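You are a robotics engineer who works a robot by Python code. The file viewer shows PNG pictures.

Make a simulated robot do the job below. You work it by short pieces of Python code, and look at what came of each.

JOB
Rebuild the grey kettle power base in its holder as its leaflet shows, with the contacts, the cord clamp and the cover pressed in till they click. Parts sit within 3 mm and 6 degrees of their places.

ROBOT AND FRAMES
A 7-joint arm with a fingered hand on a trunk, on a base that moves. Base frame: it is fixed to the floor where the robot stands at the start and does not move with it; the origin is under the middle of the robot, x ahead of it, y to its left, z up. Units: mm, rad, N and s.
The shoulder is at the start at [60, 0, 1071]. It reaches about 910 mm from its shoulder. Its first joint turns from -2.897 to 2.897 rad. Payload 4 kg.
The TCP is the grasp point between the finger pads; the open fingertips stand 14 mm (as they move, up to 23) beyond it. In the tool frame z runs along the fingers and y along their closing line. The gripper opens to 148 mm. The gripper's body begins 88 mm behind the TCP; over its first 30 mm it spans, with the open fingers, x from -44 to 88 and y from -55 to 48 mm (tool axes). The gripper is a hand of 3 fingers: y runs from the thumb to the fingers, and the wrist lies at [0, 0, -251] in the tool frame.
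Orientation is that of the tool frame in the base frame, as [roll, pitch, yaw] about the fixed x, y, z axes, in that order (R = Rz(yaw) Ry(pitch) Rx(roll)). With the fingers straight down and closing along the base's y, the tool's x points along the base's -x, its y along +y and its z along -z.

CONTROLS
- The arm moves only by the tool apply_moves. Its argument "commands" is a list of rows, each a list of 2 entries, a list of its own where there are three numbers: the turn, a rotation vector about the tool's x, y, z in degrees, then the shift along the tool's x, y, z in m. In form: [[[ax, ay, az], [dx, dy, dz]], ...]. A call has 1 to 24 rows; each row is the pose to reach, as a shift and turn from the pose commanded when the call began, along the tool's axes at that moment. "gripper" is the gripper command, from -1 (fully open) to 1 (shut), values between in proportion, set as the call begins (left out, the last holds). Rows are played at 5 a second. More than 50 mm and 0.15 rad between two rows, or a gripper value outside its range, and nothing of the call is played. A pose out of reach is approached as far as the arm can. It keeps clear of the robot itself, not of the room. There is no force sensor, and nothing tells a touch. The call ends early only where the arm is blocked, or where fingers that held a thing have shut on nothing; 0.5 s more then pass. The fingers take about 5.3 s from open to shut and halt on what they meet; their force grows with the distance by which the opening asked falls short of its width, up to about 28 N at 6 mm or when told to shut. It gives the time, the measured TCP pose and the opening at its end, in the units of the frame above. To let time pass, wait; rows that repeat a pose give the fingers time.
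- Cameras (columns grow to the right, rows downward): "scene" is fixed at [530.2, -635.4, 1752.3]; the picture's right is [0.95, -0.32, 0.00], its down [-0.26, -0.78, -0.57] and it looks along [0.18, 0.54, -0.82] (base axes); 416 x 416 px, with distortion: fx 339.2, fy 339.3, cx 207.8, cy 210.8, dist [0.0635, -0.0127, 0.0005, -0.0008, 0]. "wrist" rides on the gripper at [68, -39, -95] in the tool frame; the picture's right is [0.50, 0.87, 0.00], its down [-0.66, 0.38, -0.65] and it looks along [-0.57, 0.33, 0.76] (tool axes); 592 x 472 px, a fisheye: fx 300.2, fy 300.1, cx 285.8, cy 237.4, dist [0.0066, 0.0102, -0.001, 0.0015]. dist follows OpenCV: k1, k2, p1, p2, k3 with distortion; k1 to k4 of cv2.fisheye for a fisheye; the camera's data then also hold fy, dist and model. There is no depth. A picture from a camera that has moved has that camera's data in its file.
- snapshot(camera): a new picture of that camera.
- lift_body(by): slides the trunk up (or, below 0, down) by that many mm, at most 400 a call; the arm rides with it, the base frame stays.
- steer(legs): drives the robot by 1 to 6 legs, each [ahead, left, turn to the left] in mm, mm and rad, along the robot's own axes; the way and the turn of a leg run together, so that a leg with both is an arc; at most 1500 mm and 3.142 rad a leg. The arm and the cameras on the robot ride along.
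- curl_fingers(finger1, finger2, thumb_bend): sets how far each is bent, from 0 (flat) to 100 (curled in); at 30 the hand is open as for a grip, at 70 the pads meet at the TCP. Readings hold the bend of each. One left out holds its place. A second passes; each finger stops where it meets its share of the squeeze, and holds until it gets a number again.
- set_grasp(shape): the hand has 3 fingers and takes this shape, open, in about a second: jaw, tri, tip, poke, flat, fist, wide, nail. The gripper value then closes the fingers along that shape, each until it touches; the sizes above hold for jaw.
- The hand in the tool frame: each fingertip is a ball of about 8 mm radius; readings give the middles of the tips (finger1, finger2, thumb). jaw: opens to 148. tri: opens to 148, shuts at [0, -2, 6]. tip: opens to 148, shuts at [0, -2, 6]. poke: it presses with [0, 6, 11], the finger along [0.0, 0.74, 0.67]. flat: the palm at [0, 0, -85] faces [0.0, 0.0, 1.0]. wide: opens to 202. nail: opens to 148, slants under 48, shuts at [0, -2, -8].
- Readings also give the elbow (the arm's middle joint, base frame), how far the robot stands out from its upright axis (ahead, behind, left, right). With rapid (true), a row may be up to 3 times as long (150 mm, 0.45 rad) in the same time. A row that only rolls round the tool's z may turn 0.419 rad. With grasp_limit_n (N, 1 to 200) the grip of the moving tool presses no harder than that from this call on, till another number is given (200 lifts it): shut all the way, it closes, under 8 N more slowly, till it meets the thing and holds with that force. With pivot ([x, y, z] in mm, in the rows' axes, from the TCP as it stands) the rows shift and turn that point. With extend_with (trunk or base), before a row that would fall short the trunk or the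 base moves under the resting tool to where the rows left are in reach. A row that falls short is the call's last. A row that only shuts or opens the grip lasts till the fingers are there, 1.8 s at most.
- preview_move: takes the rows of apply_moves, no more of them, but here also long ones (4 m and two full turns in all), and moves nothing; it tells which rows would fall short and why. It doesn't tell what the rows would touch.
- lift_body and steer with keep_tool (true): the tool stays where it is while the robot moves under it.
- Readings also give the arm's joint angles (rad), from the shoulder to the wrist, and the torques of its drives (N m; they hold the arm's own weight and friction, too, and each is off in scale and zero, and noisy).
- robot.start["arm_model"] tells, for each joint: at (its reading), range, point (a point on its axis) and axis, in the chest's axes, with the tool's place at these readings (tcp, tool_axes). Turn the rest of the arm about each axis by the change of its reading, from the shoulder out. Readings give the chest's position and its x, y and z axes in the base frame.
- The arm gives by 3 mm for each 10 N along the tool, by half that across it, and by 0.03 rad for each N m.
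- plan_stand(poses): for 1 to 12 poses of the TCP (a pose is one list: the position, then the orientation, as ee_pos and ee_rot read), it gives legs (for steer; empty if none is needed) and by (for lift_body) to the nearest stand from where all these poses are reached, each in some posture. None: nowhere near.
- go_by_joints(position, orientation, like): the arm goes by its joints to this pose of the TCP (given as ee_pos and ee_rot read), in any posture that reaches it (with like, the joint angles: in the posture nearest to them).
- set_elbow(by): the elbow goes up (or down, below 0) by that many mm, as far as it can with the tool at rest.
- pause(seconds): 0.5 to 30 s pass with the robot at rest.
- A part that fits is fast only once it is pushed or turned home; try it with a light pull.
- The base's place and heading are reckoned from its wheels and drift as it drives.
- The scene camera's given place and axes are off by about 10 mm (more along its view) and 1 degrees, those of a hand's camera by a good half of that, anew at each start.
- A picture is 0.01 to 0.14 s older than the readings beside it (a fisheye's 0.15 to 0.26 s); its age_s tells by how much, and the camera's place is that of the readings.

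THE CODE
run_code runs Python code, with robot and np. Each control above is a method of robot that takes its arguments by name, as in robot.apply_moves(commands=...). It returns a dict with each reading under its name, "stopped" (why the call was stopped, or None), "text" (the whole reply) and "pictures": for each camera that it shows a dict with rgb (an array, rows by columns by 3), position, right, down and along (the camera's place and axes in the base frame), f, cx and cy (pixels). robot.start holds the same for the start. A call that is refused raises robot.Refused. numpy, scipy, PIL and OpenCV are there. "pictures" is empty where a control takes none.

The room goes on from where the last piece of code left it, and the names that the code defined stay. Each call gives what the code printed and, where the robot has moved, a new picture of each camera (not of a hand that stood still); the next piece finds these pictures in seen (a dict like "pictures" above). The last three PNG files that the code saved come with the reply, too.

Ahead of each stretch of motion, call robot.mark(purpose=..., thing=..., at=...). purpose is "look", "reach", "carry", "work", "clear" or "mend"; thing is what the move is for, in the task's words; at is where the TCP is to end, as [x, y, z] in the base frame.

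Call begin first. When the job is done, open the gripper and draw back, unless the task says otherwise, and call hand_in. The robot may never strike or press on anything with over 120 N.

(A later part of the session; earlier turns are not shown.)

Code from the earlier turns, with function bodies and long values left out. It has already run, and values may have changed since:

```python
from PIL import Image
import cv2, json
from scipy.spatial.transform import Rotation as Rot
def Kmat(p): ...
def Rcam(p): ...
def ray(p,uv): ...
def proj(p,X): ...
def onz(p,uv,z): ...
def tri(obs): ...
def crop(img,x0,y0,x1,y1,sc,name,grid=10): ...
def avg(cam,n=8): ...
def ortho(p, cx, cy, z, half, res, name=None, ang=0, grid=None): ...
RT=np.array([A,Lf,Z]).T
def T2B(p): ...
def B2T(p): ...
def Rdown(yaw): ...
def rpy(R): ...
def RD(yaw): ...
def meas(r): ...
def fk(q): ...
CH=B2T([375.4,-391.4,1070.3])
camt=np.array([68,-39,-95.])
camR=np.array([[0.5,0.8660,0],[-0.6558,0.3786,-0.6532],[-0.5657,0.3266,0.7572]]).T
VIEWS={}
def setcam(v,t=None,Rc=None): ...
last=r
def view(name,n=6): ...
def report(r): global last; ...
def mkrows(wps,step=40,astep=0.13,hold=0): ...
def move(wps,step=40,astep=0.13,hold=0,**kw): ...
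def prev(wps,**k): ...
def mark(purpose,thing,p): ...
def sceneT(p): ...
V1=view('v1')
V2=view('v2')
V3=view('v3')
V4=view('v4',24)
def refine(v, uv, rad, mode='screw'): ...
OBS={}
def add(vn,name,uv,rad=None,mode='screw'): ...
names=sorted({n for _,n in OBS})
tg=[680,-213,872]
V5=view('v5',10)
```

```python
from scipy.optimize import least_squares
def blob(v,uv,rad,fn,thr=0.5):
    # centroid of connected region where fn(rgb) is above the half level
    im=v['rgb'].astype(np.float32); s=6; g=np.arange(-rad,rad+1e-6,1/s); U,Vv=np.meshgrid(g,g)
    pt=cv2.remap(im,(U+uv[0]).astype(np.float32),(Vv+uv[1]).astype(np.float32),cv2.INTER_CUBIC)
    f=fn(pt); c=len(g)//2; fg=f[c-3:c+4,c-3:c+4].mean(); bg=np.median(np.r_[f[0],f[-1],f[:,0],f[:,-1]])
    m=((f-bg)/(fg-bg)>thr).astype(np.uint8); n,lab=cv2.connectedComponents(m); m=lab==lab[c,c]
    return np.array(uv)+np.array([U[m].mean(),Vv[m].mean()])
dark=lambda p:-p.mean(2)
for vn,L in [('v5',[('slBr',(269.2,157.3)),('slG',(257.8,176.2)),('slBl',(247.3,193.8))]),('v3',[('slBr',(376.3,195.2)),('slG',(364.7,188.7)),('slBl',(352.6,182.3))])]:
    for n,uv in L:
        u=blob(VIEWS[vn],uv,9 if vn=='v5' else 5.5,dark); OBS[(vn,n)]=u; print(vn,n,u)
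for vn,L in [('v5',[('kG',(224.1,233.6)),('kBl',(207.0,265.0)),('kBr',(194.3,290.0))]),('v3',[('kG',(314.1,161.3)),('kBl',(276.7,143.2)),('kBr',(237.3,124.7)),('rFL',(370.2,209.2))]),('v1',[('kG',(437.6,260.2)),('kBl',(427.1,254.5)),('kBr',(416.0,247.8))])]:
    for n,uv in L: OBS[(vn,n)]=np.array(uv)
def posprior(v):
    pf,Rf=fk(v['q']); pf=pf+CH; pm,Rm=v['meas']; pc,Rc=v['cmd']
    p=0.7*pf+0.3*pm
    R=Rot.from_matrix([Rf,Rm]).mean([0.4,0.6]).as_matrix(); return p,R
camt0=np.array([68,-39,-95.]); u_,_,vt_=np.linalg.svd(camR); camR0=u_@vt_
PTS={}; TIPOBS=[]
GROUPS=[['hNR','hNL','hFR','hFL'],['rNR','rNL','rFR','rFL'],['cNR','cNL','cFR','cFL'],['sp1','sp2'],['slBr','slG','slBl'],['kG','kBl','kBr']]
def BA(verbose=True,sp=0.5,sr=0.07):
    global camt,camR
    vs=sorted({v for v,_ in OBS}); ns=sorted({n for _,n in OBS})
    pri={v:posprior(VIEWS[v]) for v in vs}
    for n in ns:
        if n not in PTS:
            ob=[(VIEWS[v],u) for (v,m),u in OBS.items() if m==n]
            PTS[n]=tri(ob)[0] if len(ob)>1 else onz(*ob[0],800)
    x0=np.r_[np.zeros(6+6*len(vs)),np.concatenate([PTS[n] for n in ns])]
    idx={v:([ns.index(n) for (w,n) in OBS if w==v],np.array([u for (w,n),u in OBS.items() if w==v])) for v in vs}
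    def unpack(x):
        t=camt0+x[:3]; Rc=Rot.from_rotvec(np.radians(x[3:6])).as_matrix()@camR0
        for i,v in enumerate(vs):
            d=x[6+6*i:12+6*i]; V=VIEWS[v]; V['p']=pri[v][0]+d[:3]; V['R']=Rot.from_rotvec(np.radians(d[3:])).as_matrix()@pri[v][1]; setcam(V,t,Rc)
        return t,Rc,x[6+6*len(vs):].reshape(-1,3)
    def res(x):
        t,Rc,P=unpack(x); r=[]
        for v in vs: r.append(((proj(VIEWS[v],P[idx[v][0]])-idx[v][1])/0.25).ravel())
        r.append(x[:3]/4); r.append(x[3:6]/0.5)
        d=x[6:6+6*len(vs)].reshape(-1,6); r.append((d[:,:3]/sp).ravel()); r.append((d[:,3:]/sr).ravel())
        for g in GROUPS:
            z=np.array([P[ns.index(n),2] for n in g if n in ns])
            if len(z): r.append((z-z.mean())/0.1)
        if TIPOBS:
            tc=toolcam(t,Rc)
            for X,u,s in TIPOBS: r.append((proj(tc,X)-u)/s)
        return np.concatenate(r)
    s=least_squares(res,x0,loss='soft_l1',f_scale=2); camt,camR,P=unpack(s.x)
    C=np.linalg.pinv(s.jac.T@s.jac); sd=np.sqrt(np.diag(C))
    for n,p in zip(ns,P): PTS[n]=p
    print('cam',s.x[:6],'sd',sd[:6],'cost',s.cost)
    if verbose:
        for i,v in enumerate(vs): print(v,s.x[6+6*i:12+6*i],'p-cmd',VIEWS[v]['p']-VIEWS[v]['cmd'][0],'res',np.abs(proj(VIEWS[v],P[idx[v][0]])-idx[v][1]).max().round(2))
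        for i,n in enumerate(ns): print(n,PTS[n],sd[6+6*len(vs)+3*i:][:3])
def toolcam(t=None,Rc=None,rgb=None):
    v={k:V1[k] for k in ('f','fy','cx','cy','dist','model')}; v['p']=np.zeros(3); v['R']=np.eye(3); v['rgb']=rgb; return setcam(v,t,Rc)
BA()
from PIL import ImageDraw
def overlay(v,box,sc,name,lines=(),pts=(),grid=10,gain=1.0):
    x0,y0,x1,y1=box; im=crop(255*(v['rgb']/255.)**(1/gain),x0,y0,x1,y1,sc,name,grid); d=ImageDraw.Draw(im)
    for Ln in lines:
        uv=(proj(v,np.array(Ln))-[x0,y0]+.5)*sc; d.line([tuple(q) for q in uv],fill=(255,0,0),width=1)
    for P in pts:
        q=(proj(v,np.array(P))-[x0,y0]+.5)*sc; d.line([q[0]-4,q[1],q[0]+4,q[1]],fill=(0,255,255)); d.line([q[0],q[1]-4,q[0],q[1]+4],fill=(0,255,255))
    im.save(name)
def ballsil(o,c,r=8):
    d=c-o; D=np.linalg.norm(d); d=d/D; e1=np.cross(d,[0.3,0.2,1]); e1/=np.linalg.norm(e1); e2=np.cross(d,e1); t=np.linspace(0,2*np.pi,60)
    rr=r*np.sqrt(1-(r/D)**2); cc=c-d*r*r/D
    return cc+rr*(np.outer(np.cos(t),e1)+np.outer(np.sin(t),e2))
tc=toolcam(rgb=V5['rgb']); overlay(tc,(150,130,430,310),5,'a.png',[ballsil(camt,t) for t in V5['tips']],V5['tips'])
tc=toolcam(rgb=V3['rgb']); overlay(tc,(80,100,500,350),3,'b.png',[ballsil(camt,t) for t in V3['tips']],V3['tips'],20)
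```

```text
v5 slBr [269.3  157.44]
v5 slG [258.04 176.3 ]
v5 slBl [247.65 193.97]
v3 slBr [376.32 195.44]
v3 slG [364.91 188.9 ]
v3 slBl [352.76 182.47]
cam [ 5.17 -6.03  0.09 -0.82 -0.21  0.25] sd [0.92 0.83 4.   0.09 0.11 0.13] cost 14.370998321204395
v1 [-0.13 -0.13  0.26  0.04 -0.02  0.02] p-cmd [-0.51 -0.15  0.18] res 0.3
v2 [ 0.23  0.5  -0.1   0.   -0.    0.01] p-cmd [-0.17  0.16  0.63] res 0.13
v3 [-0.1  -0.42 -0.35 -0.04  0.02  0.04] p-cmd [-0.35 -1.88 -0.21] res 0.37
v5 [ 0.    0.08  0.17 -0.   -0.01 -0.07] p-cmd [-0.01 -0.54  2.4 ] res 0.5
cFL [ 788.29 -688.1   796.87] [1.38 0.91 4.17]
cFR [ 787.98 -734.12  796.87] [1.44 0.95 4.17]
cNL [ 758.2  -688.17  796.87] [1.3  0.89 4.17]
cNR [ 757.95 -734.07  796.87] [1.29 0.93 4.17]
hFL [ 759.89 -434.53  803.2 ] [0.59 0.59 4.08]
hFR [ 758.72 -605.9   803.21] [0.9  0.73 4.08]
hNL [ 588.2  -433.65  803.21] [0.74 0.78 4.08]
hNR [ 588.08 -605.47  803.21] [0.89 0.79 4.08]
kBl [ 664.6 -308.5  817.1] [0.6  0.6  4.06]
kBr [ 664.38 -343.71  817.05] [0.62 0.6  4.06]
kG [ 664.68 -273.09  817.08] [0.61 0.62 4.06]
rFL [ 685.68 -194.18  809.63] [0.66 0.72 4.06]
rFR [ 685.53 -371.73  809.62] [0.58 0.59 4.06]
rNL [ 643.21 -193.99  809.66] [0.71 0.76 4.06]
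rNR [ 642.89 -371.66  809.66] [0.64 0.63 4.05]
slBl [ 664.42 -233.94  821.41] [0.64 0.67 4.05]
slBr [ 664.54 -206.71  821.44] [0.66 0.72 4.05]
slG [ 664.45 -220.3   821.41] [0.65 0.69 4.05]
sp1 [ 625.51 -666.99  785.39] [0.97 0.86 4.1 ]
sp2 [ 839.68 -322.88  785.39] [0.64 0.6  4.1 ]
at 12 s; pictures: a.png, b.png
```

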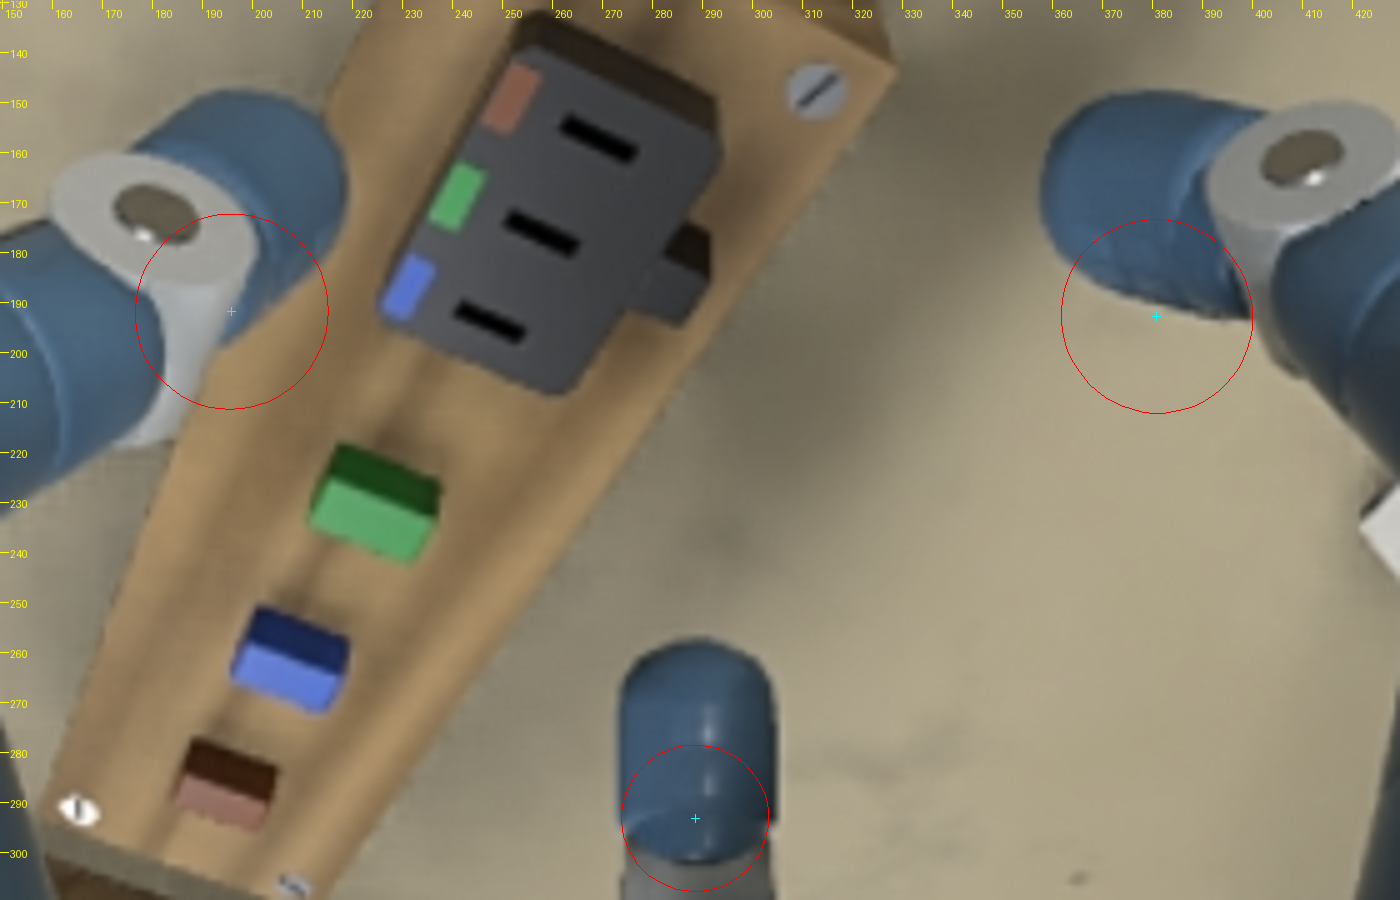

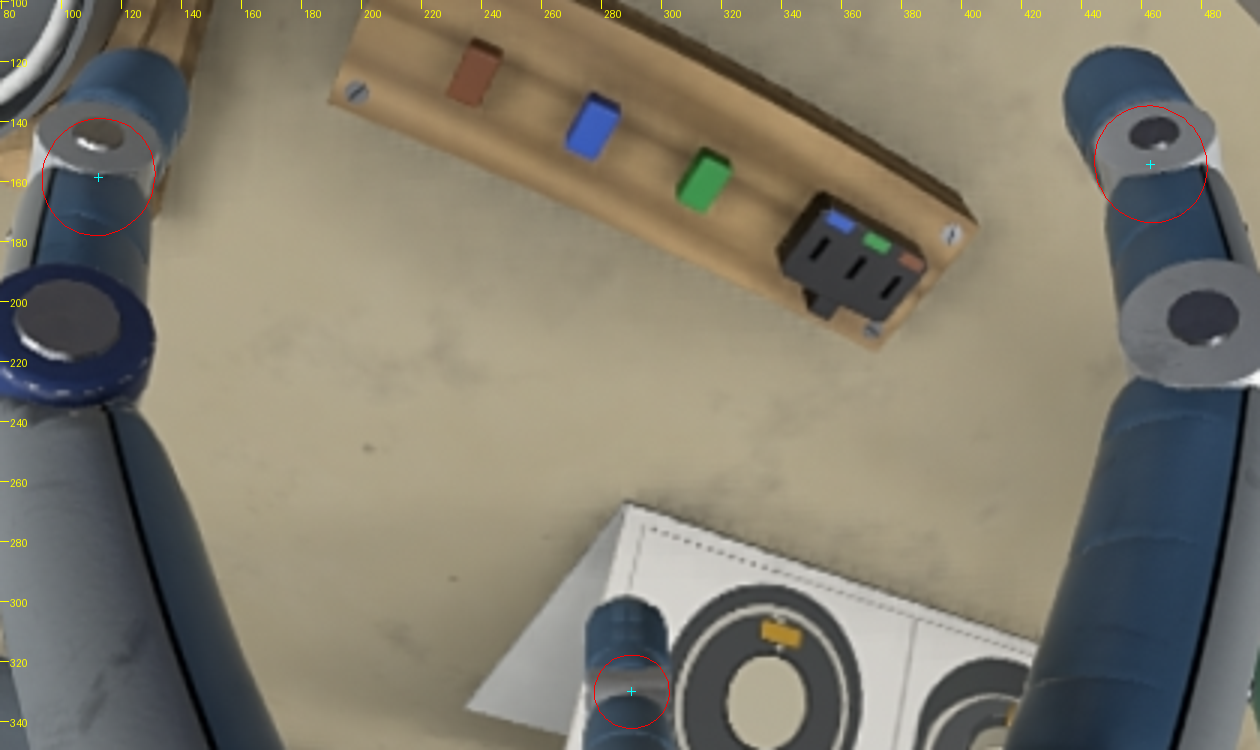

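```python
tips_obs=[(V5['tips'][0],(378,168)),(V5['tips'][1],(288.8,273)),(V5['tips'][2],(198,168)),(V3['tips'][0],(453.5,135)),(V3['tips'][1],(288.4,311.5)),(V3['tips'][2],(122.5,135))]
def f(x):
    tc=toolcam(camt0+x[:3],Rot.from_rotvec(np.radians(x[3:6])).as_matrix()@camR0)
    return np.concatenate([proj(tc,X)-u for X,u in tips_obs])
print('nominal',f(np.zeros(6)))
s=least_squares(f,np.zeros(6)); print(s.x,s.fun)
for n,v in VIEWS.items(): print(n,v['meas'][0],fk(v['q'])[0]+CH)
p=seen['wrist']; print(B2T(p['position']), V5['meas'][0]+V5['meas'][1]@camt0, V5['meas'][1].T@RT.T@Rcam(p)-camR0)
crop(V5['rgb'],70,130,250,270,7,'a.png'); crop(V5['rgb'],330,130,510,270,7,'b.png')
S5=sceneT(avg('scene',6)); overlay(S5,(150,130,250,260),9,'c.png',[ballsil(S5['position'],V5['p']+V5['R']@t) for t in V5['tips']],[PTS[n] for n in PTS]+[V5['position']])
```

```text
nominal [  1.89  12.74  -4.22  14.43  -9.34  10.26  11.34   6.45  -1.84  15.56 -17.57   8.73]
[  0.11  -3.94 -11.27  -0.71  -0.03  -0.21] [-1.51  1.82 -1.06 -0.81  2.34 -0.53  0.8  -1.28  0.55  0.66 -1.16  0.1 ]
v1 [ 545.89 -690.02 1098.5 ] [ 546.75 -690.83 1098.38]
v2 [ 634.2  -539.89  926.3 ] [ 634.78 -540.52  925.48]
v3 [ 648.96 -306.11  950.1 ] [ 650.09 -306.6   950.16]
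v4 [ 766.43  -88.41 1070.6 ] [ 766.63  -88.66 1070.89]
v5 [ 679.38 -213.9   874.8 ] [ 680.24 -213.5   873.98]
[ 641.76 -146.47  968.1 ] [ 640.7  -145.99  970.  ] [[-0. -0. -0.]
 [ 0. -0.  0.]
 [-0. -0. -0.]]
at 12 s; pictures: a.png, b.png, c.png
```

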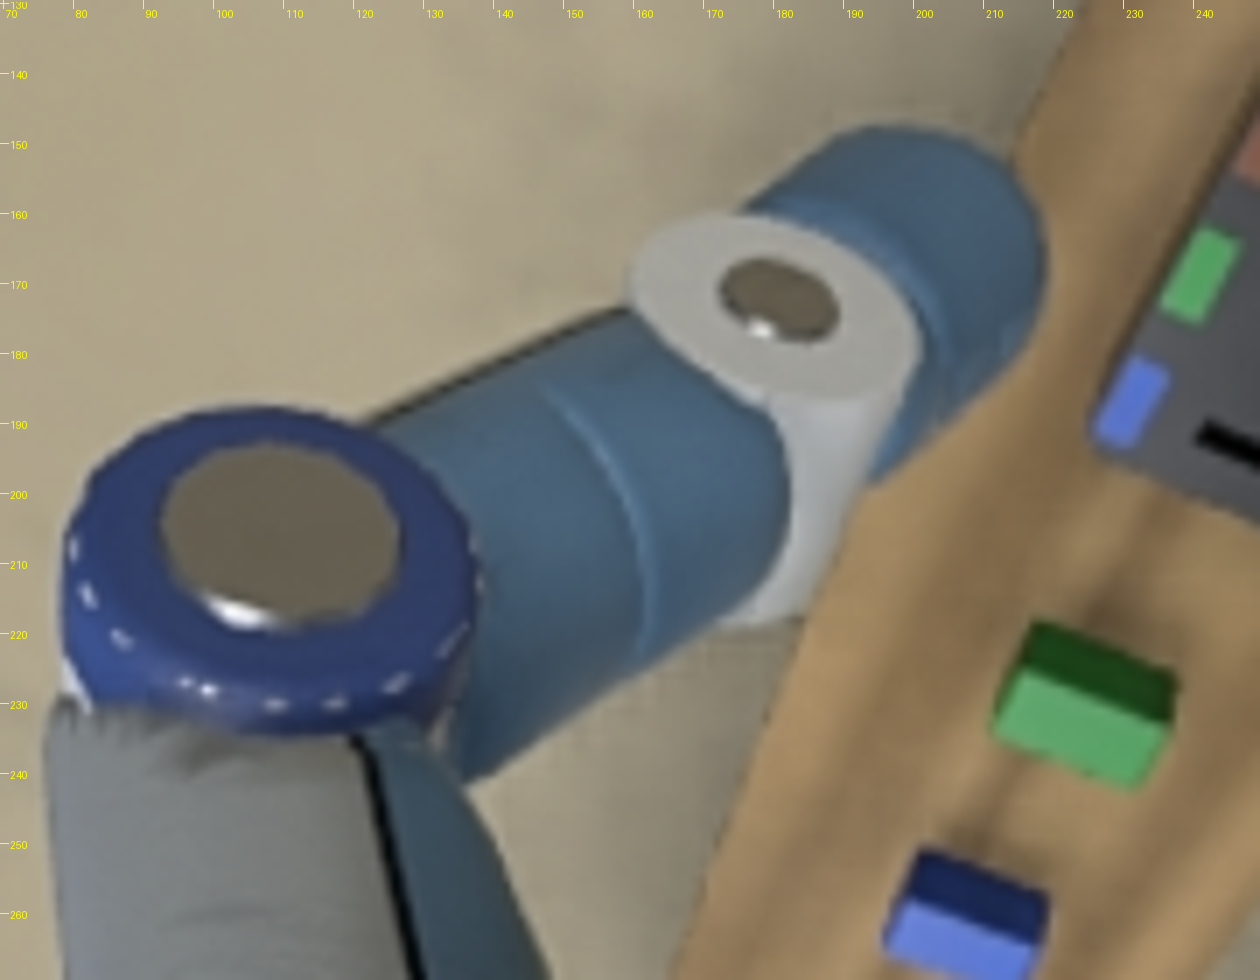

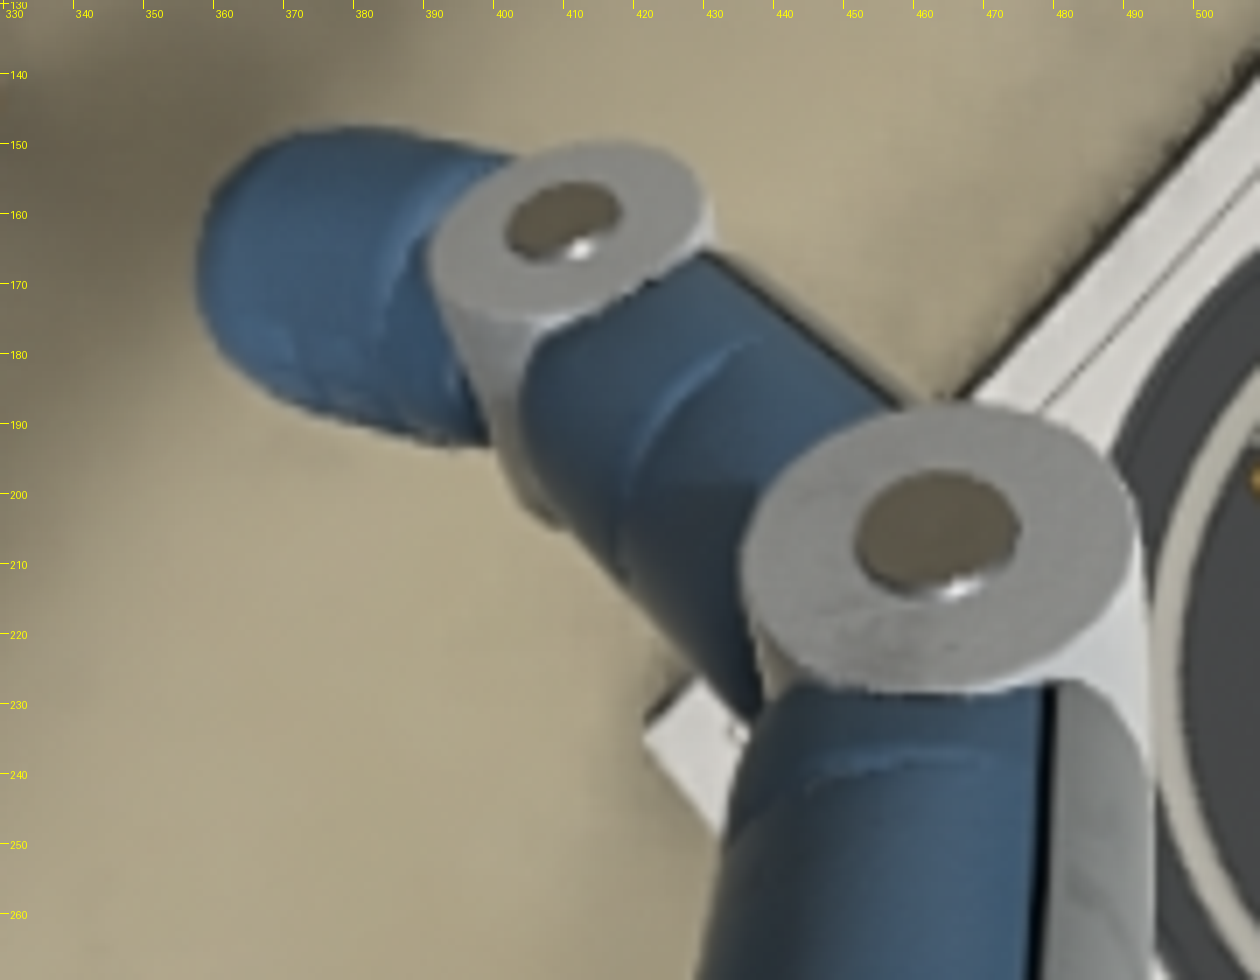

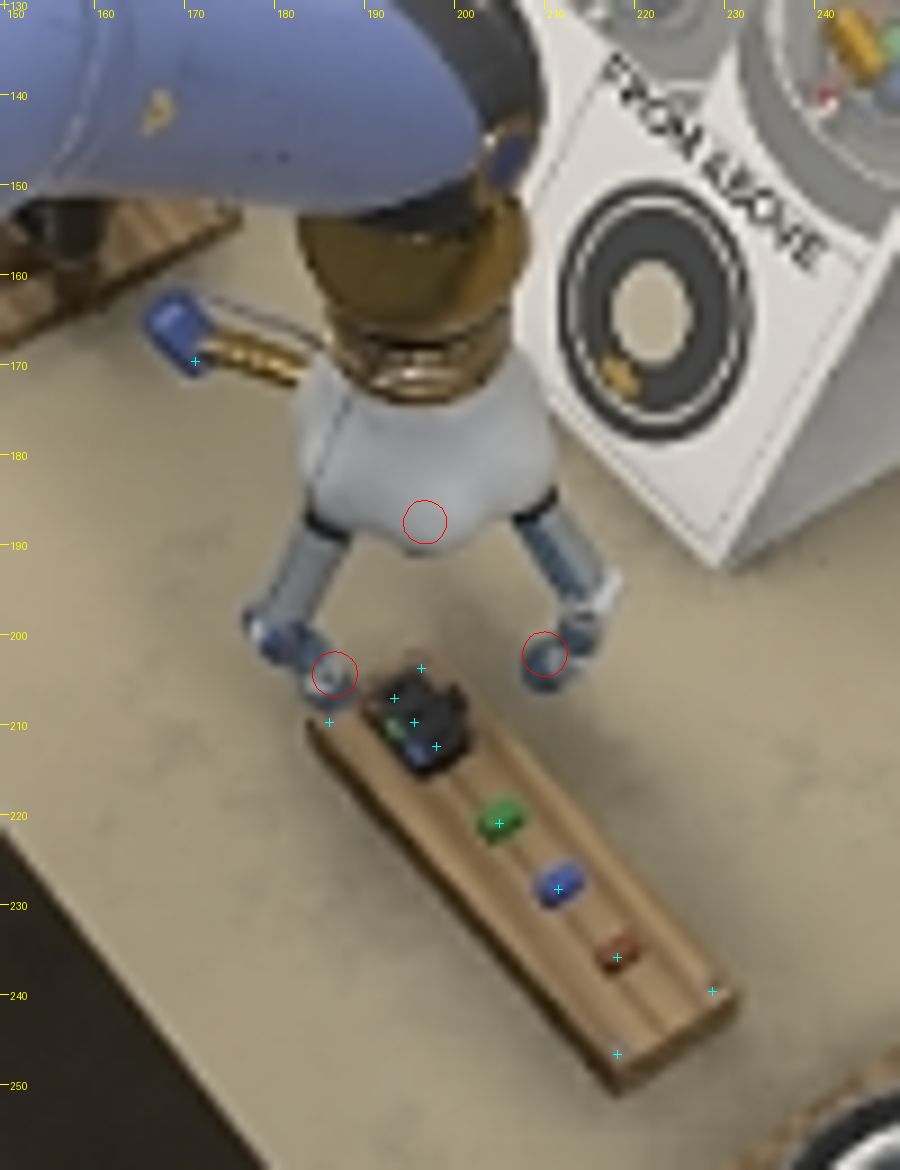

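```python
yel=lambda p:p[...,0]-p[...,2]; bright=lambda p:p.mean(2)
for vn,n,uv,rad,fn in [('v3','lfY',(340,310.6),10,yel),('v4','lfY',(226.5,52),13,yel),('v5','lfY',(521.3,192.5),17,yel),
                       ('v3','lfC',(334.7,334.3),19,bright),('v4','lfC',(218,76),23,bright),('v5','lfC',(549,224),34,bright)]:
    OBS[(vn,n)]=blob(VIEWS[vn],uv,rad,fn); print(vn,n,OBS[(vn,n)])
add('v3','ktS',(531.8,238.3),2.3); 
crop(V4['rgb'],60,0,200,70,8,'a.png'); crop(V4['rgb'],380,0,560,100,6,'b.png'); crop(V3['rgb'],490,220,590,300,8,'c.png')
print(proj(setcam(V4),PTS['sp2']))
```

```text
v3 lfY [339.84 310.84]
v4 lfY [226.35  52.26]
v5 lfY [521.1  192.25]
v3 lfC [334.99 333.84]
v4 lfC [218.33  76.12]
v5 lfC [548.73 224.16]
[72.33  4.62]
at 12 s; pictures: a.png, b.png, c.png
```

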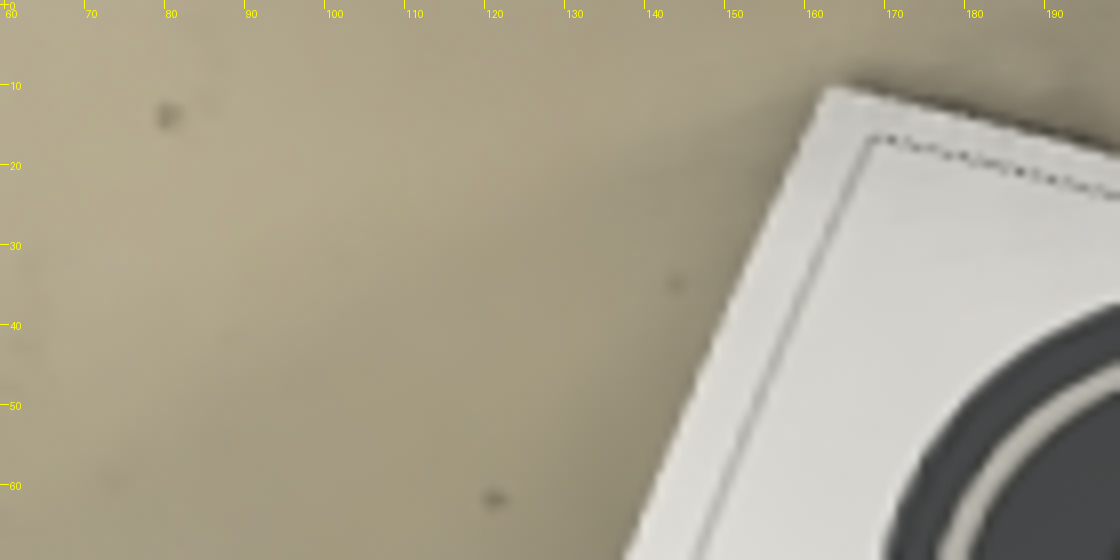

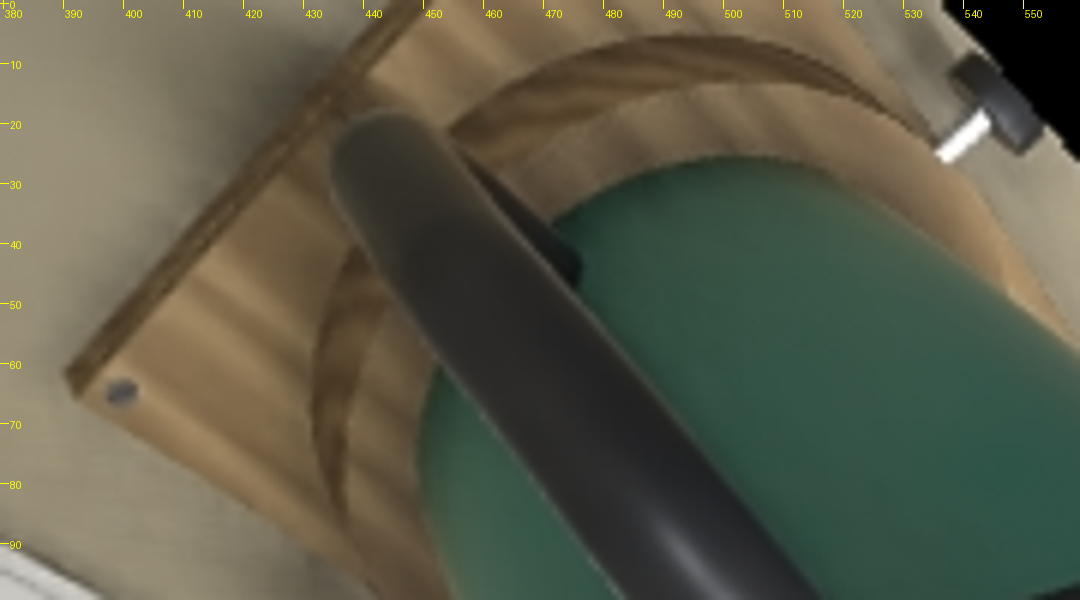

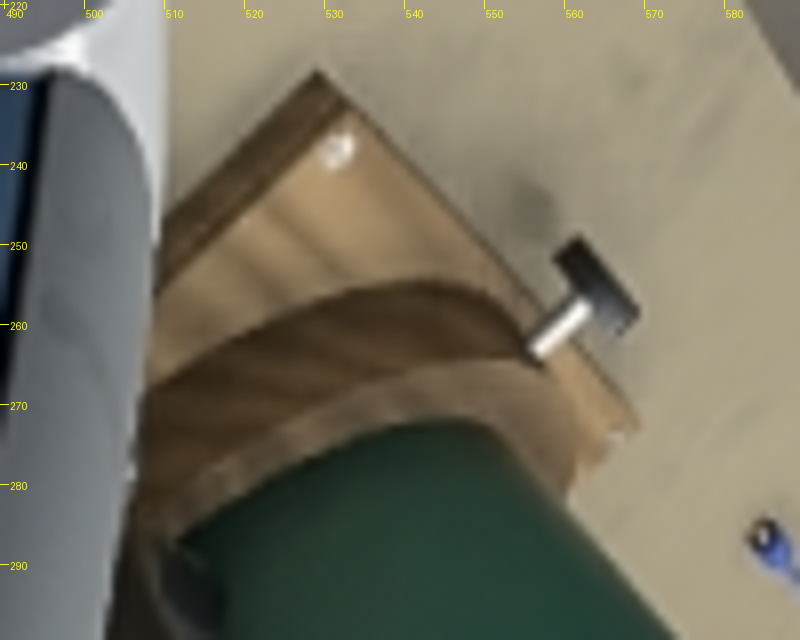

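```python
OBS.pop(('v3','ktS'))
add('v4','sp2',(80.4,13.8),1.7,'dark'); add('v4','sp3',(121.2,61.8),1.5,'dark'); add('v3','sp3',(230.7,292.3),1.2,'dark')
GROUPS[3].append('sp3')
src=BA.__code__
camt0_nom=camt0.copy(); camt0=camt0_nom+np.array([4,-4,-7.])
BA()
def bluef(im): return (im[...,2]-im[...,0])
def tipfit(v,uv,rad,a0,a1,fn=None,show=False):
    # edge of blue finger along radial lines between angles a0..a1 (deg, image axes); returns centre px, angular radius
    im=v['rgb'].astype(np.float32); pts=[]
    for a in np.radians(np.linspace(a0,a1,30)):
        rr=np.arange(rad-5,rad+5,0.1); x=(uv[0]+rr*np.cos(a)).astype(np.float32); y=(uv[1]+rr*np.sin(a)).astype(np.float32)
        pr=cv2.remap(im,x[None],y[None],cv2.INTER_CUBIC)[0]; f=pr@np.array([.3,.59,.11])
        g=np.abs(np.gradient(cv2.GaussianBlur(f[None],(0,0),5)[0])); i=np.argmax(g[5:-5])+5; pts.append((x[i],y[i]))
    tc=toolcam(); d=ray(tc,np.array(pts))
    s=least_squares(lambda x:(np.arccos(d@ray(tc,x[:2]))-x[2])*300,[uv[0],uv[1],rad/300],loss='soft_l1',f_scale=.3)
    return s.x[:2],s.x[2],np.std(s.fun)
TF=[]
for v,i,uv,rad,a0,a1 in [(V5,0,(378,168),20.5,120,270),(V5,1,(288.8,273),16,180,360),(V5,2,(198,168),20.5,-120,35),(V3,0,(453.5,135),20,170,320),(V3,1,(288.4,311.5),13.5,180,360),(V2,2,(122.5,135),20,-130,10)]:
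    c,a,sd=tipfit(v,uv,rad,a0,a1); X=v['tips'][i]; D=np.linalg.norm(X-camt); TF.append((X,c))
    d=ray(toolcam(),c); 
    print(i,c,'pred',proj(toolcam(),X),'r mm',round(D*np.sin(a),2),'sd',round(sd,2),'perp offset',camt+d*np.dot(X-camt,d)-X)
```

```text
cam [  0.7   -2.31 -22.69  -0.65  -0.11   0.15] sd [0.77 0.63 3.1  0.09 0.08 0.11] cost 30.98072279622998
v1 [ 0.09 -0.2   0.82  0.1  -0.06  0.  ] p-cmd [-0.29 -0.22  0.74] res 0.29
v2 [ 0.33  0.79 -0.41  0.02 -0.01 -0.01] p-cmd [-0.06  0.46  0.32] res 0.15
v3 [-0.25 -0.14 -0.8  -0.01  0.06  0.04] p-cmd [-0.5  -1.6  -0.66] res 0.34
v4 [-0.23 -0.55  0.59 -0.13  0.   -0.03] p-cmd [ 1.32 -0.52  1.29] res 0.64
v5 [ 0.07  0.2  -0.14  0.02 -0.02 -0.04] p-cmd [ 0.05 -0.42  2.09] res 0.49
cFL [ 789.2  -688.78  825.61] [1.32 0.86 3.53]
cFR [ 789.05 -734.92  825.61] [1.36 0.9  3.53]
cNL [ 759.05 -688.89  825.61] [1.24 0.83 3.53]
cNR [ 759.02 -734.9   825.61] [1.2  0.87 3.53]
hFL [ 760.07 -434.65  831.58] [0.56 0.58 3.49]
hFR [ 759.65 -606.28  831.59] [0.81 0.67 3.49]
hNL [ 588.22 -433.81  831.59] [0.64 0.7  3.49]
hNR [ 588.43 -606.13  831.59] [0.79 0.65 3.49]
kBl [ 664.36 -308.86  845.86] [0.51 0.57 3.47]
kBr [ 664.23 -344.07  845.81] [0.53 0.57 3.47]
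kG [ 664.35 -273.45  845.84] [0.5  0.58 3.47]
lfC [ 845.81 -132.13  875.44] [0.94 0.64 3.45]
lfY [ 829.9  -131.96  848.4 ] [0.92 0.65 3.53]
rFL [ 685.24 -194.4   838.27] [0.52 0.65 3.46]
rFR [ 685.46 -372.1   838.27] [0.51 0.57 3.46]
rNL [ 642.65 -194.34  838.32] [0.53 0.69 3.46]
rNR [ 642.78 -372.14  838.33] [0.54 0.59 3.46]
slBl [ 664.02 -234.29  850.17] [0.51 0.62 3.45]
slBr [ 664.09 -207.03  850.19] [0.52 0.65 3.45]
slG [ 664.02 -220.64  850.17] [0.51 0.63 3.45]
sp1 [ 626.21 -668.    813.42] [0.85 0.73 3.58]
sp2 [ 839.89 -322.7   813.4 ] [0.63 0.56 3.58]
sp3 [ 902.88 -261.85  813.42] [0.88 0.64 3.58]
0 [377.33 168.07] pred [366.02 160.69] r mm 9.98 sd 0.18 perp offset [ 0.75  5.82 -3.13]
1 [288.89 273.18] pred [288.48 255.39] r mm 9.86 sd 0.32 perp offset [-6.23  3.78 -8.1 ]
2 [198.14 168.32] pred [211.13 159.28] r mm 10.39 sd 0.48 perp offset [-5.59 -4.   -3.53]
0 [454.21 135.67] pred [435.17 127.9 ] r mm 10.24 sd 0.3 perp offset [ 3.46  7.58 -5.74]
1 [288.31 312.08] pred [289.85 294.7 ] r mm 9.79 sd 0.27 perp offset [ -6.65   2.45 -10.11]
2 [122.35 136.18] pred [140.91 130.58] r mm 10.23 sd 0.27 perp offset [-3.98 -7.11 -4.96]
at 12 s; pictures: none, as the robot has not moved
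```

```python
TIPOBS=[(X,c,1.5) for X,c in TF]
BA(sp=5,sr=0.5)
for X,c in TF: print(c-proj(toolcam(),X))
```

```text
cam [-3.21  0.68 -4.18 -0.49 -0.15  0.01] sd [0.69 0.79 0.74 0.25 0.24 0.25] cost 14.649977214661227
v1 [ 1.07 -0.89  0.88  0.31 -0.23  0.03] p-cmd [ 0.69 -0.91  0.79] res 0.23
v2 [ 1.61  0.51  0.61  0.09 -0.03 -0.01] p-cmd [1.22 0.18 1.34] res 0.1
v3 [ 0.7  -0.45 -0.01 -0.04  0.17 -0.1 ] p-cmd [ 0.45 -1.91  0.13] res 0.33
v4 [-5.97 -3.93 -1.5  -0.21  0.38 -0.01] p-cmd [-4.41 -3.91 -0.79] res 0.1
v5 [ 1.8   5.03  0.   -0.14 -0.35 -0.17] p-cmd [1.79 4.4  2.23] res 0.46
cFL [ 794.36 -685.76  809.04] [3.8  3.69 3.81]
cFR [ 794.31 -731.79  809.04] [3.94 4.03 3.81]
cNL [ 764.21 -685.97  809.04] [3.59 3.64 3.81]
cNR [ 764.31 -731.85  809.04] [3.68 3.99 3.81]
hFL [ 764.32 -432.55  814.91] [3.09 2.53 3.55]
hFR [ 764.58 -603.53  814.92] [3.35 3.07 3.55]
hNL [ 593.13 -432.28  814.91] [2.49 2.57 3.55]
hNR [ 593.78 -603.81  814.91] [2.71 3.   3.55]
kBl [ 668.88 -307.    828.73] [2.68 2.67 3.43]
kBr [ 668.8  -342.13  828.68] [2.66 2.58 3.43]
kG [ 668.84 -271.71  828.7 ] [2.72 2.8  3.43]
lfC [ 849.39 -131.21  857.84] [3.95 3.77 3.31]
lfY [ 833.31 -131.18  831.1 ] [3.84 3.77 3.48]
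rFL [ 689.55 -193.18  821.14] [2.93 3.23 3.47]
rFR [ 689.99 -370.16  821.16] [2.72 2.53 3.47]
rNL [ 647.28 -193.07  821.18] [2.8  3.24 3.47]
rNR [ 647.46 -370.21  821.19] [2.58 2.53 3.47]
slBl [ 668.49 -232.75  832.93] [2.77 2.99 3.4 ]
slBr [ 668.54 -205.65  832.95] [2.82 3.15 3.4 ]
slG [ 668.49 -219.18  832.93] [2.8  3.07 3.4 ]
sp1 [ 631.59 -665.39  796.92] [2.91 3.4  3.73]
sp2 [ 843.34 -321.16  796.91] [3.66 2.8  3.73]
sp3 [ 905.6  -260.7   796.93] [4.27 3.18 3.73]
[ 1.03 -2.34]
[0.95 0.48]
[-2.07 -0.  ]
[-0.11  1.59]
[-1.04 -0.5 ]
[0.92 0.01]
at 12 s; pictures: none, as the robot has not moved
```

```python
n=avg('wrist',6)
g1=V5['rgb'].mean(2).astype(np.float32)[90:250,225:335]; g2=n['rgb'].mean(2).astype(np.float32)[90:250,225:335]; g0=last['pictures']['wrist']['rgb'].mean(2).astype(np.float32)[90:250,225:335]
print(cv2.phaseCorrelate(g1,g2),cv2.phaseCorrelate(g1,g0),n['age_s'])
K0=dict(f=300.2,fy=300.1,cx=285.8,cy=237.4,dist=np.array([0.0066,0.0102,-0.001,0.0015]))
def BA2(sp=.6,sr=.08,sk=(3,2,2,0.01),tips=True,st=1.5,sct=8,wfk=0.7):
    vs=sorted({v for v,_ in OBS}); ns=sorted({n for _,n in OBS}); pri={v:posprior(VIEWS[v]) for v in vs}
    x0=np.r_[np.zeros(10+6*len(vs)),np.concatenate([PTS[n] for n in ns])]
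    idx={v:([ns.index(n) for (w,n) in OBS if w==v],np.array([u for (w,n),u in OBS.items() if w==v])) for v in vs}
    def res(x,pr=False):
        t=camt0_nom+x[:3]; Rc=Rot.from_rotvec(np.radians(x[3:6])).as_matrix()@camR0; P=x[10+6*len(vs):].reshape(-1,3)
        K=dict(f=300.2+x[6],fy=300.1+x[6],cx=285.8+x[7],cy=237.4+x[8],dist=K0['dist']+[x[9],0,0,0],model='fisheye'); r=[]
        for i,v in enumerate(vs):
            d=x[10+6*i:16+6*i]; V=dict(K); V['p']=pri[v][0]+d[:3]; V['R']=Rot.from_rotvec(np.radians(d[3:])).as_matrix()@pri[v][1]; setcam(V,t,Rc)
            e=proj(V,P[idx[v][0]])-idx[v][1]; r.append((e/.2).ravel()); r.append(d[:3]/sp); r.append(d[3:]/sr)
            if pr: print('  ',v,d,np.abs(e).max().round(2))
        r.append(x[:3]/sct); r.append(x[3:6]/.7); r.append(x[6:10]/np.array(sk))
        for g in GROUPS:
            z=np.array([P[ns.index(n),2] for n in g if n in ns]); r.append((z-z.mean())/.1)
        V=dict(K); V['p']=np.zeros(3); V['R']=np.eye(3); setcam(V,t,Rc); e=np.array([proj(V,X)-c for X,c in TF])
        if tips: r.append(e.ravel()/st)
        if pr: print('  tips',e.ravel(),'slG',P[ns.index('slG')])
        return np.concatenate(r)
    s=least_squares(res,x0); print('cost',round(s.cost,1),'cam',s.x[:6],'K',s.x[6:9],s.x[9]); res(s.x,True)
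BA2(tips=False); BA2(tips=True); BA2(tips=False,sk=(.01,.01,.01,1e-5),sp=1.5,sr=.3);BA2(tips=True,sp=1.5,sr=.3)
```

```text
Traceback (most recent call last):
  File "code19", line 3, in <module>
    g1=V5['rgb'].mean(2).astype(np.float32)[90:250,225:335]; g2=n['rgb'].mean(2).astype(np.float32)[90:250,225:335]; g0=last['pictures']['wrist']['rgb'].mean(2).astype(np.float32)[90:250,225:335]
                                                                                                                        ~~~~~~~~~~~~~~~~^^^^^^^^^
KeyError: 'wrist'
at 12 s; pictures: none, as the robot has not moved
```

```python
g0=seen['wrist']['rgb'].mean(2).astype(np.float32)[90:250,225:335]
print(cv2.phaseCorrelate(g1,g2),cv2.phaseCorrelate(g1,g0),n['age_s'])
K0=dict(f=300.2,fy=300.1,cx=285.8,cy=237.4,dist=np.array([0.0066,0.0102,-0.001,0.0015]))
def BA2(sp=.6,sr=.08,sk=(3,2,2,0.01),tips=True,st=1.5,sct=8,wfk=0.7):
    vs=sorted({v for v,_ in OBS}); ns=sorted({n for _,n in OBS}); pri={v:posprior(VIEWS[v]) for v in vs}
    x0=np.r_[np.zeros(10+6*len(vs)),np.concatenate([PTS[n] for n in ns])]
    idx={v:([ns.index(n) for (w,n) in OBS if w==v],np.array([u for (w,n),u in OBS.items() if w==v])) for v in vs}
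    def res(x,pr=False):
        t=camt0_nom+x[:3]; Rc=Rot.from_rotvec(np.radians(x[3:6])).as_matrix()@camR0; P=x[10+6*len(vs):].reshape(-1,3)
        K=dict(f=300.2+x[6],fy=300.1+x[6],cx=285.8+x[7],cy=237.4+x[8],dist=K0['dist']+[x[9],0,0,0],model='fisheye'); r=[]
        for i,v in enumerate(vs):
            d=x[10+6*i:16+6*i]; V=dict(K); V['p']=pri[v][0]+d[:3]; V['R']=Rot.from_rotvec(np.radians(d[3:])).as_matrix()@pri[v][1]; setcam(V,t,Rc)
            e=proj(V,P[idx[v][0]])-idx[v][1]; r.append((e/.2).ravel()); r.append(d[:3]/sp); r.append(d[3:]/sr)
            if pr: print('  ',v,d,np.abs(e).max().round(2))
        r.append(x[:3]/sct); r.append(x[3:6]/.7); r.append(x[6:10]/np.array(sk))
        for g in GROUPS:
            z=np.array([P[ns.index(n),2] for n in g if n in ns]); r.append((z-z.mean())/.1)
        V=dict(K); V['p']=np.zeros(3); V['R']=np.eye(3); setcam(V,t,Rc); e=np.array([proj(V,X)-c for X,c in TF])
        if tips: r.append(e.ravel()/st)
        if pr: print('  tips',e.ravel(),'slG',P[ns.index('slG')])
        return np.concatenate(r)
    s=least_squares(res,x0); print('cost',round(s.cost,1),'cam',s.x[:6],'K',s.x[6:9],s.x[9]); res(s.x,True)
BA2(tips=False); BA2(tips=True); BA2(tips=False,sk=(.01,.01,.01,1e-5),sp=1.5,sr=.3);BA2(tips=True,sp=1.5,sr=.3)
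```

```text
((0.01605889213226419, -0.005203369264933144), 1.001121597190698) ((0.0003893672065871101, -0.0004351784048992613), 0.9994803832968077) 0.208
cost 21.9 cam [  4.48  -5.59 -19.04  -0.72   0.27   0.06] K [-2.56  1.9  -1.95] -0.006396224613867255
   v1 [ 0.04 -0.24  0.29  0.01 -0.05 -0.  ] 0.32
   v2 [ 0.19  0.33 -0.36  0.    0.   -0.  ] 0.11
   v3 [-0.07  0.14 -0.43  0.01  0.04  0.01] 0.31
   v4 [-0.19 -0.34  0.23 -0.07 -0.    0.01] 0.12
   v5 [ 0.04  0.11  0.26  0.01 -0.04 -0.04] 0.37
  tips [ -7.26   1.89  -0.35  -6.42   8.49   0.52 -11.6   -0.1    1.81  -6.68  10.69   2.82] slG [ 664.   -220.24  841.45]
cost 56.1 cam [  1.27  -3.15 -11.5   -0.85   0.28   0.02] K [-4.52  3.13 -0.9 ] -0.006020730138950694
   v1 [ 0.37  0.04  0.26  0.04 -0.06 -0.05] 0.33
   v2 [ 0.04 -0.13  0.04 -0.01  0.01 -0.04] 0.15
   v3 [-0.07 -0.63 -0.34  0.01  0.   -0.03] 0.27
   v4 [-0.89 -1.37 -0.77 -0.09  0.06 -0.01] 0.22
   v5 [ 0.55  2.1   0.81  0.01 -0.09  0.07] 0.34
  tips [-2.88  3.25 -0.35 -0.95  3.61  2.   -3.6  -0.35  2.   -0.69  2.35  3.11] slG [ 666.   -220.39  835.59]
cost 20.4 cam [  5.62  -5.26 -18.7   -0.55  -0.09   0.32] K [-0.  0. -0.] -6.573274320659916e-08
   v1 [-0.43 -0.62  0.64  0.28 -0.2   0.07] 0.23
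   v2 [ 0.74  0.94 -0.31  0.08 -0.07  0.03] 0.1
   v3 [ 0.97  0.39 -0.49  0.01  0.15 -0.02] 0.34
   v4 [-1.46 -1.16  0.63 -0.41  0.3  -0.12] 0.14
   v5 [ 0.18  0.46 -0.47 -0.13 -0.19 -0.14] 0.4
  tips [ -8.01   3.86  -1.51  -4.02   6.32   2.68 -11.18   1.28   0.82  -4.2    7.73   4.8 ] slG [ 664.76 -219.47  838.91]
cost 28.8 cam [  0.64  -2.92 -10.61  -0.69  -0.1    0.02] K [-2.4   1.37  0.  ] -0.004910141514546152
   v1 [ 0.1  -0.14  0.31  0.15 -0.21 -0.12] 0.29
   v2 [ 0.74  0.    0.61  0.02 -0.06 -0.1 ] 0.11
   v3 [ 0.27 -1.18  0.02  0.05  0.01 -0.06] 0.31
   v4 [-2.42 -2.32 -1.88 -0.34  0.31  0.02] 0.11
   v5 [ 1.31  3.63  0.94  0.03 -0.33 -0.06] 0.37
  tips [-1.51  2.38 -0.77 -0.7   2.22  0.48 -0.95 -1.41  1.4   0.   -0.19  0.99] slG [ 667.79 -220.1   834.27]
at 12 s; pictures: none, as the robot has not moved
```

```python
camt0=camt0_nom+np.array([1,-3,-10.])
BA(False,sp=2.5,sr=0.25)
for v in VIEWS: 
    V=VIEWS[v]; print(v,V['p']-V['cmd'][0],np.degrees(Rot.from_matrix(V['R']@V['cmd'][1].T).as_rotvec()))
for n in PTS: print(n,PTS[n])
def orthoG(v,c,z,half,res,step=5,gain=1.3,lines=()):
    im=ortho(v,c[0],c[1],z,half,res); im=(255*(im/255.)**(1/gain)).astype(np.uint8); I=Image.fromarray(im); d=ImageDraw.Draw(I); n=im.shape[0]
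    f=lambda a,l:(n/2-(l-c[1])/res-.5,n/2-(a-c[0])/res-.5)
    for a in np.arange(np.ceil((c[0]-half)/step)*step,c[0]+half,step):
        d.text((2,f(a,0)[1]-5),'%d'%a,fill=(255,255,0))
        for l in np.arange(np.ceil((c[1]-half)/step)*step,c[1]+half,step):
            x,y=f(a,l); d.line([x-2,y,x+2,y],fill=(0,255,255)); d.line([x,y-2,x,y+2],fill=(0,255,255))
    for l in np.arange(np.ceil((c[1]-half)/step)*step,c[1]+half,step): d.text((f(0,l)[0]-10,2),'%d'%l,fill=(255,255,0))
    for Ln in lines: d.line([f(q[0],q[1]) for q in Ln],fill=(255,0,0))
    return I
def side(ims,name):
    W=sum(i.size[0] for i in ims); H=max(i.size[1] for i in ims); I=Image.new('RGB',(W,H)); x=0
    for i in ims: I.paste(i,(x,0)); x+=i.size[0]
    I.save(name)
side([orthoG(v,PTS['slG'],PTS['slG'][2],30,.08) for v in (V5,V3)],'a.png')
side([orthoG(v,PTS['kG'],PTS['kG'][2],18,.05) for v in (V5,V3)],'b.png')
side([crop(V2['rgb'],235,120,340,230,7,'t.png'),crop(V3['rgb'],10,0,110,110,7,'t.png')],'c.png')
```

```text
cam [-0.14 -0.48 -1.43 -0.56 -0.1   0.09] sd [0.57 0.63 0.69 0.17 0.16 0.22] cost 19.973685284590925
v1 [ 0.32 -0.63  1.15] [ 0.17 -0.17 -0.04]
v2 [0.81 0.34 0.9 ] [ 0.01 -0.02 -0.05]
v3 [ 0.19 -2.09 -0.26] [-0.19 -0.03 -0.04]
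v4 [-4.63 -3.81 -0.46] [-0.51  0.7  -0.23]
v5 [1.66 4.62 2.38] [ 0.06 -0.14 -0.2 ]
cFL [ 794.01 -686.18  808.34]
cFR [ 793.91 -732.3   808.34]
cNL [ 763.84 -686.33  808.34]
cNR [ 763.87 -732.32  808.34]
hFL [ 764.13 -432.55  814.39]
hFR [ 764.18 -603.73  814.39]
hNL [ 592.76 -431.93  814.39]
hNR [ 593.16 -603.74  814.39]
kBl [ 668.61 -307.03  828.51]
kBr [ 668.5  -342.17  828.46]
kG [ 668.6  -271.71  828.49]
rFL [ 689.41 -192.97  820.9 ]
rFR [ 689.7  -370.17  820.91]
rNL [ 646.99 -192.89  820.94]
rNR [ 647.12 -370.21  820.95]
slBl [ 668.28 -232.69  832.73]
slBr [ 668.34 -205.52  832.75]
slG [ 668.28 -219.08  832.73]
sp1 [ 630.95 -665.5   796.34]
sp2 [ 843.45 -321.08  796.33]
lfC [ 849.71 -130.84  857.72]
lfY [ 833.64 -130.74  830.87]
sp3 [ 906.08 -260.54  796.35]
at 12 s; pictures: b.png, t.png, c.png
```

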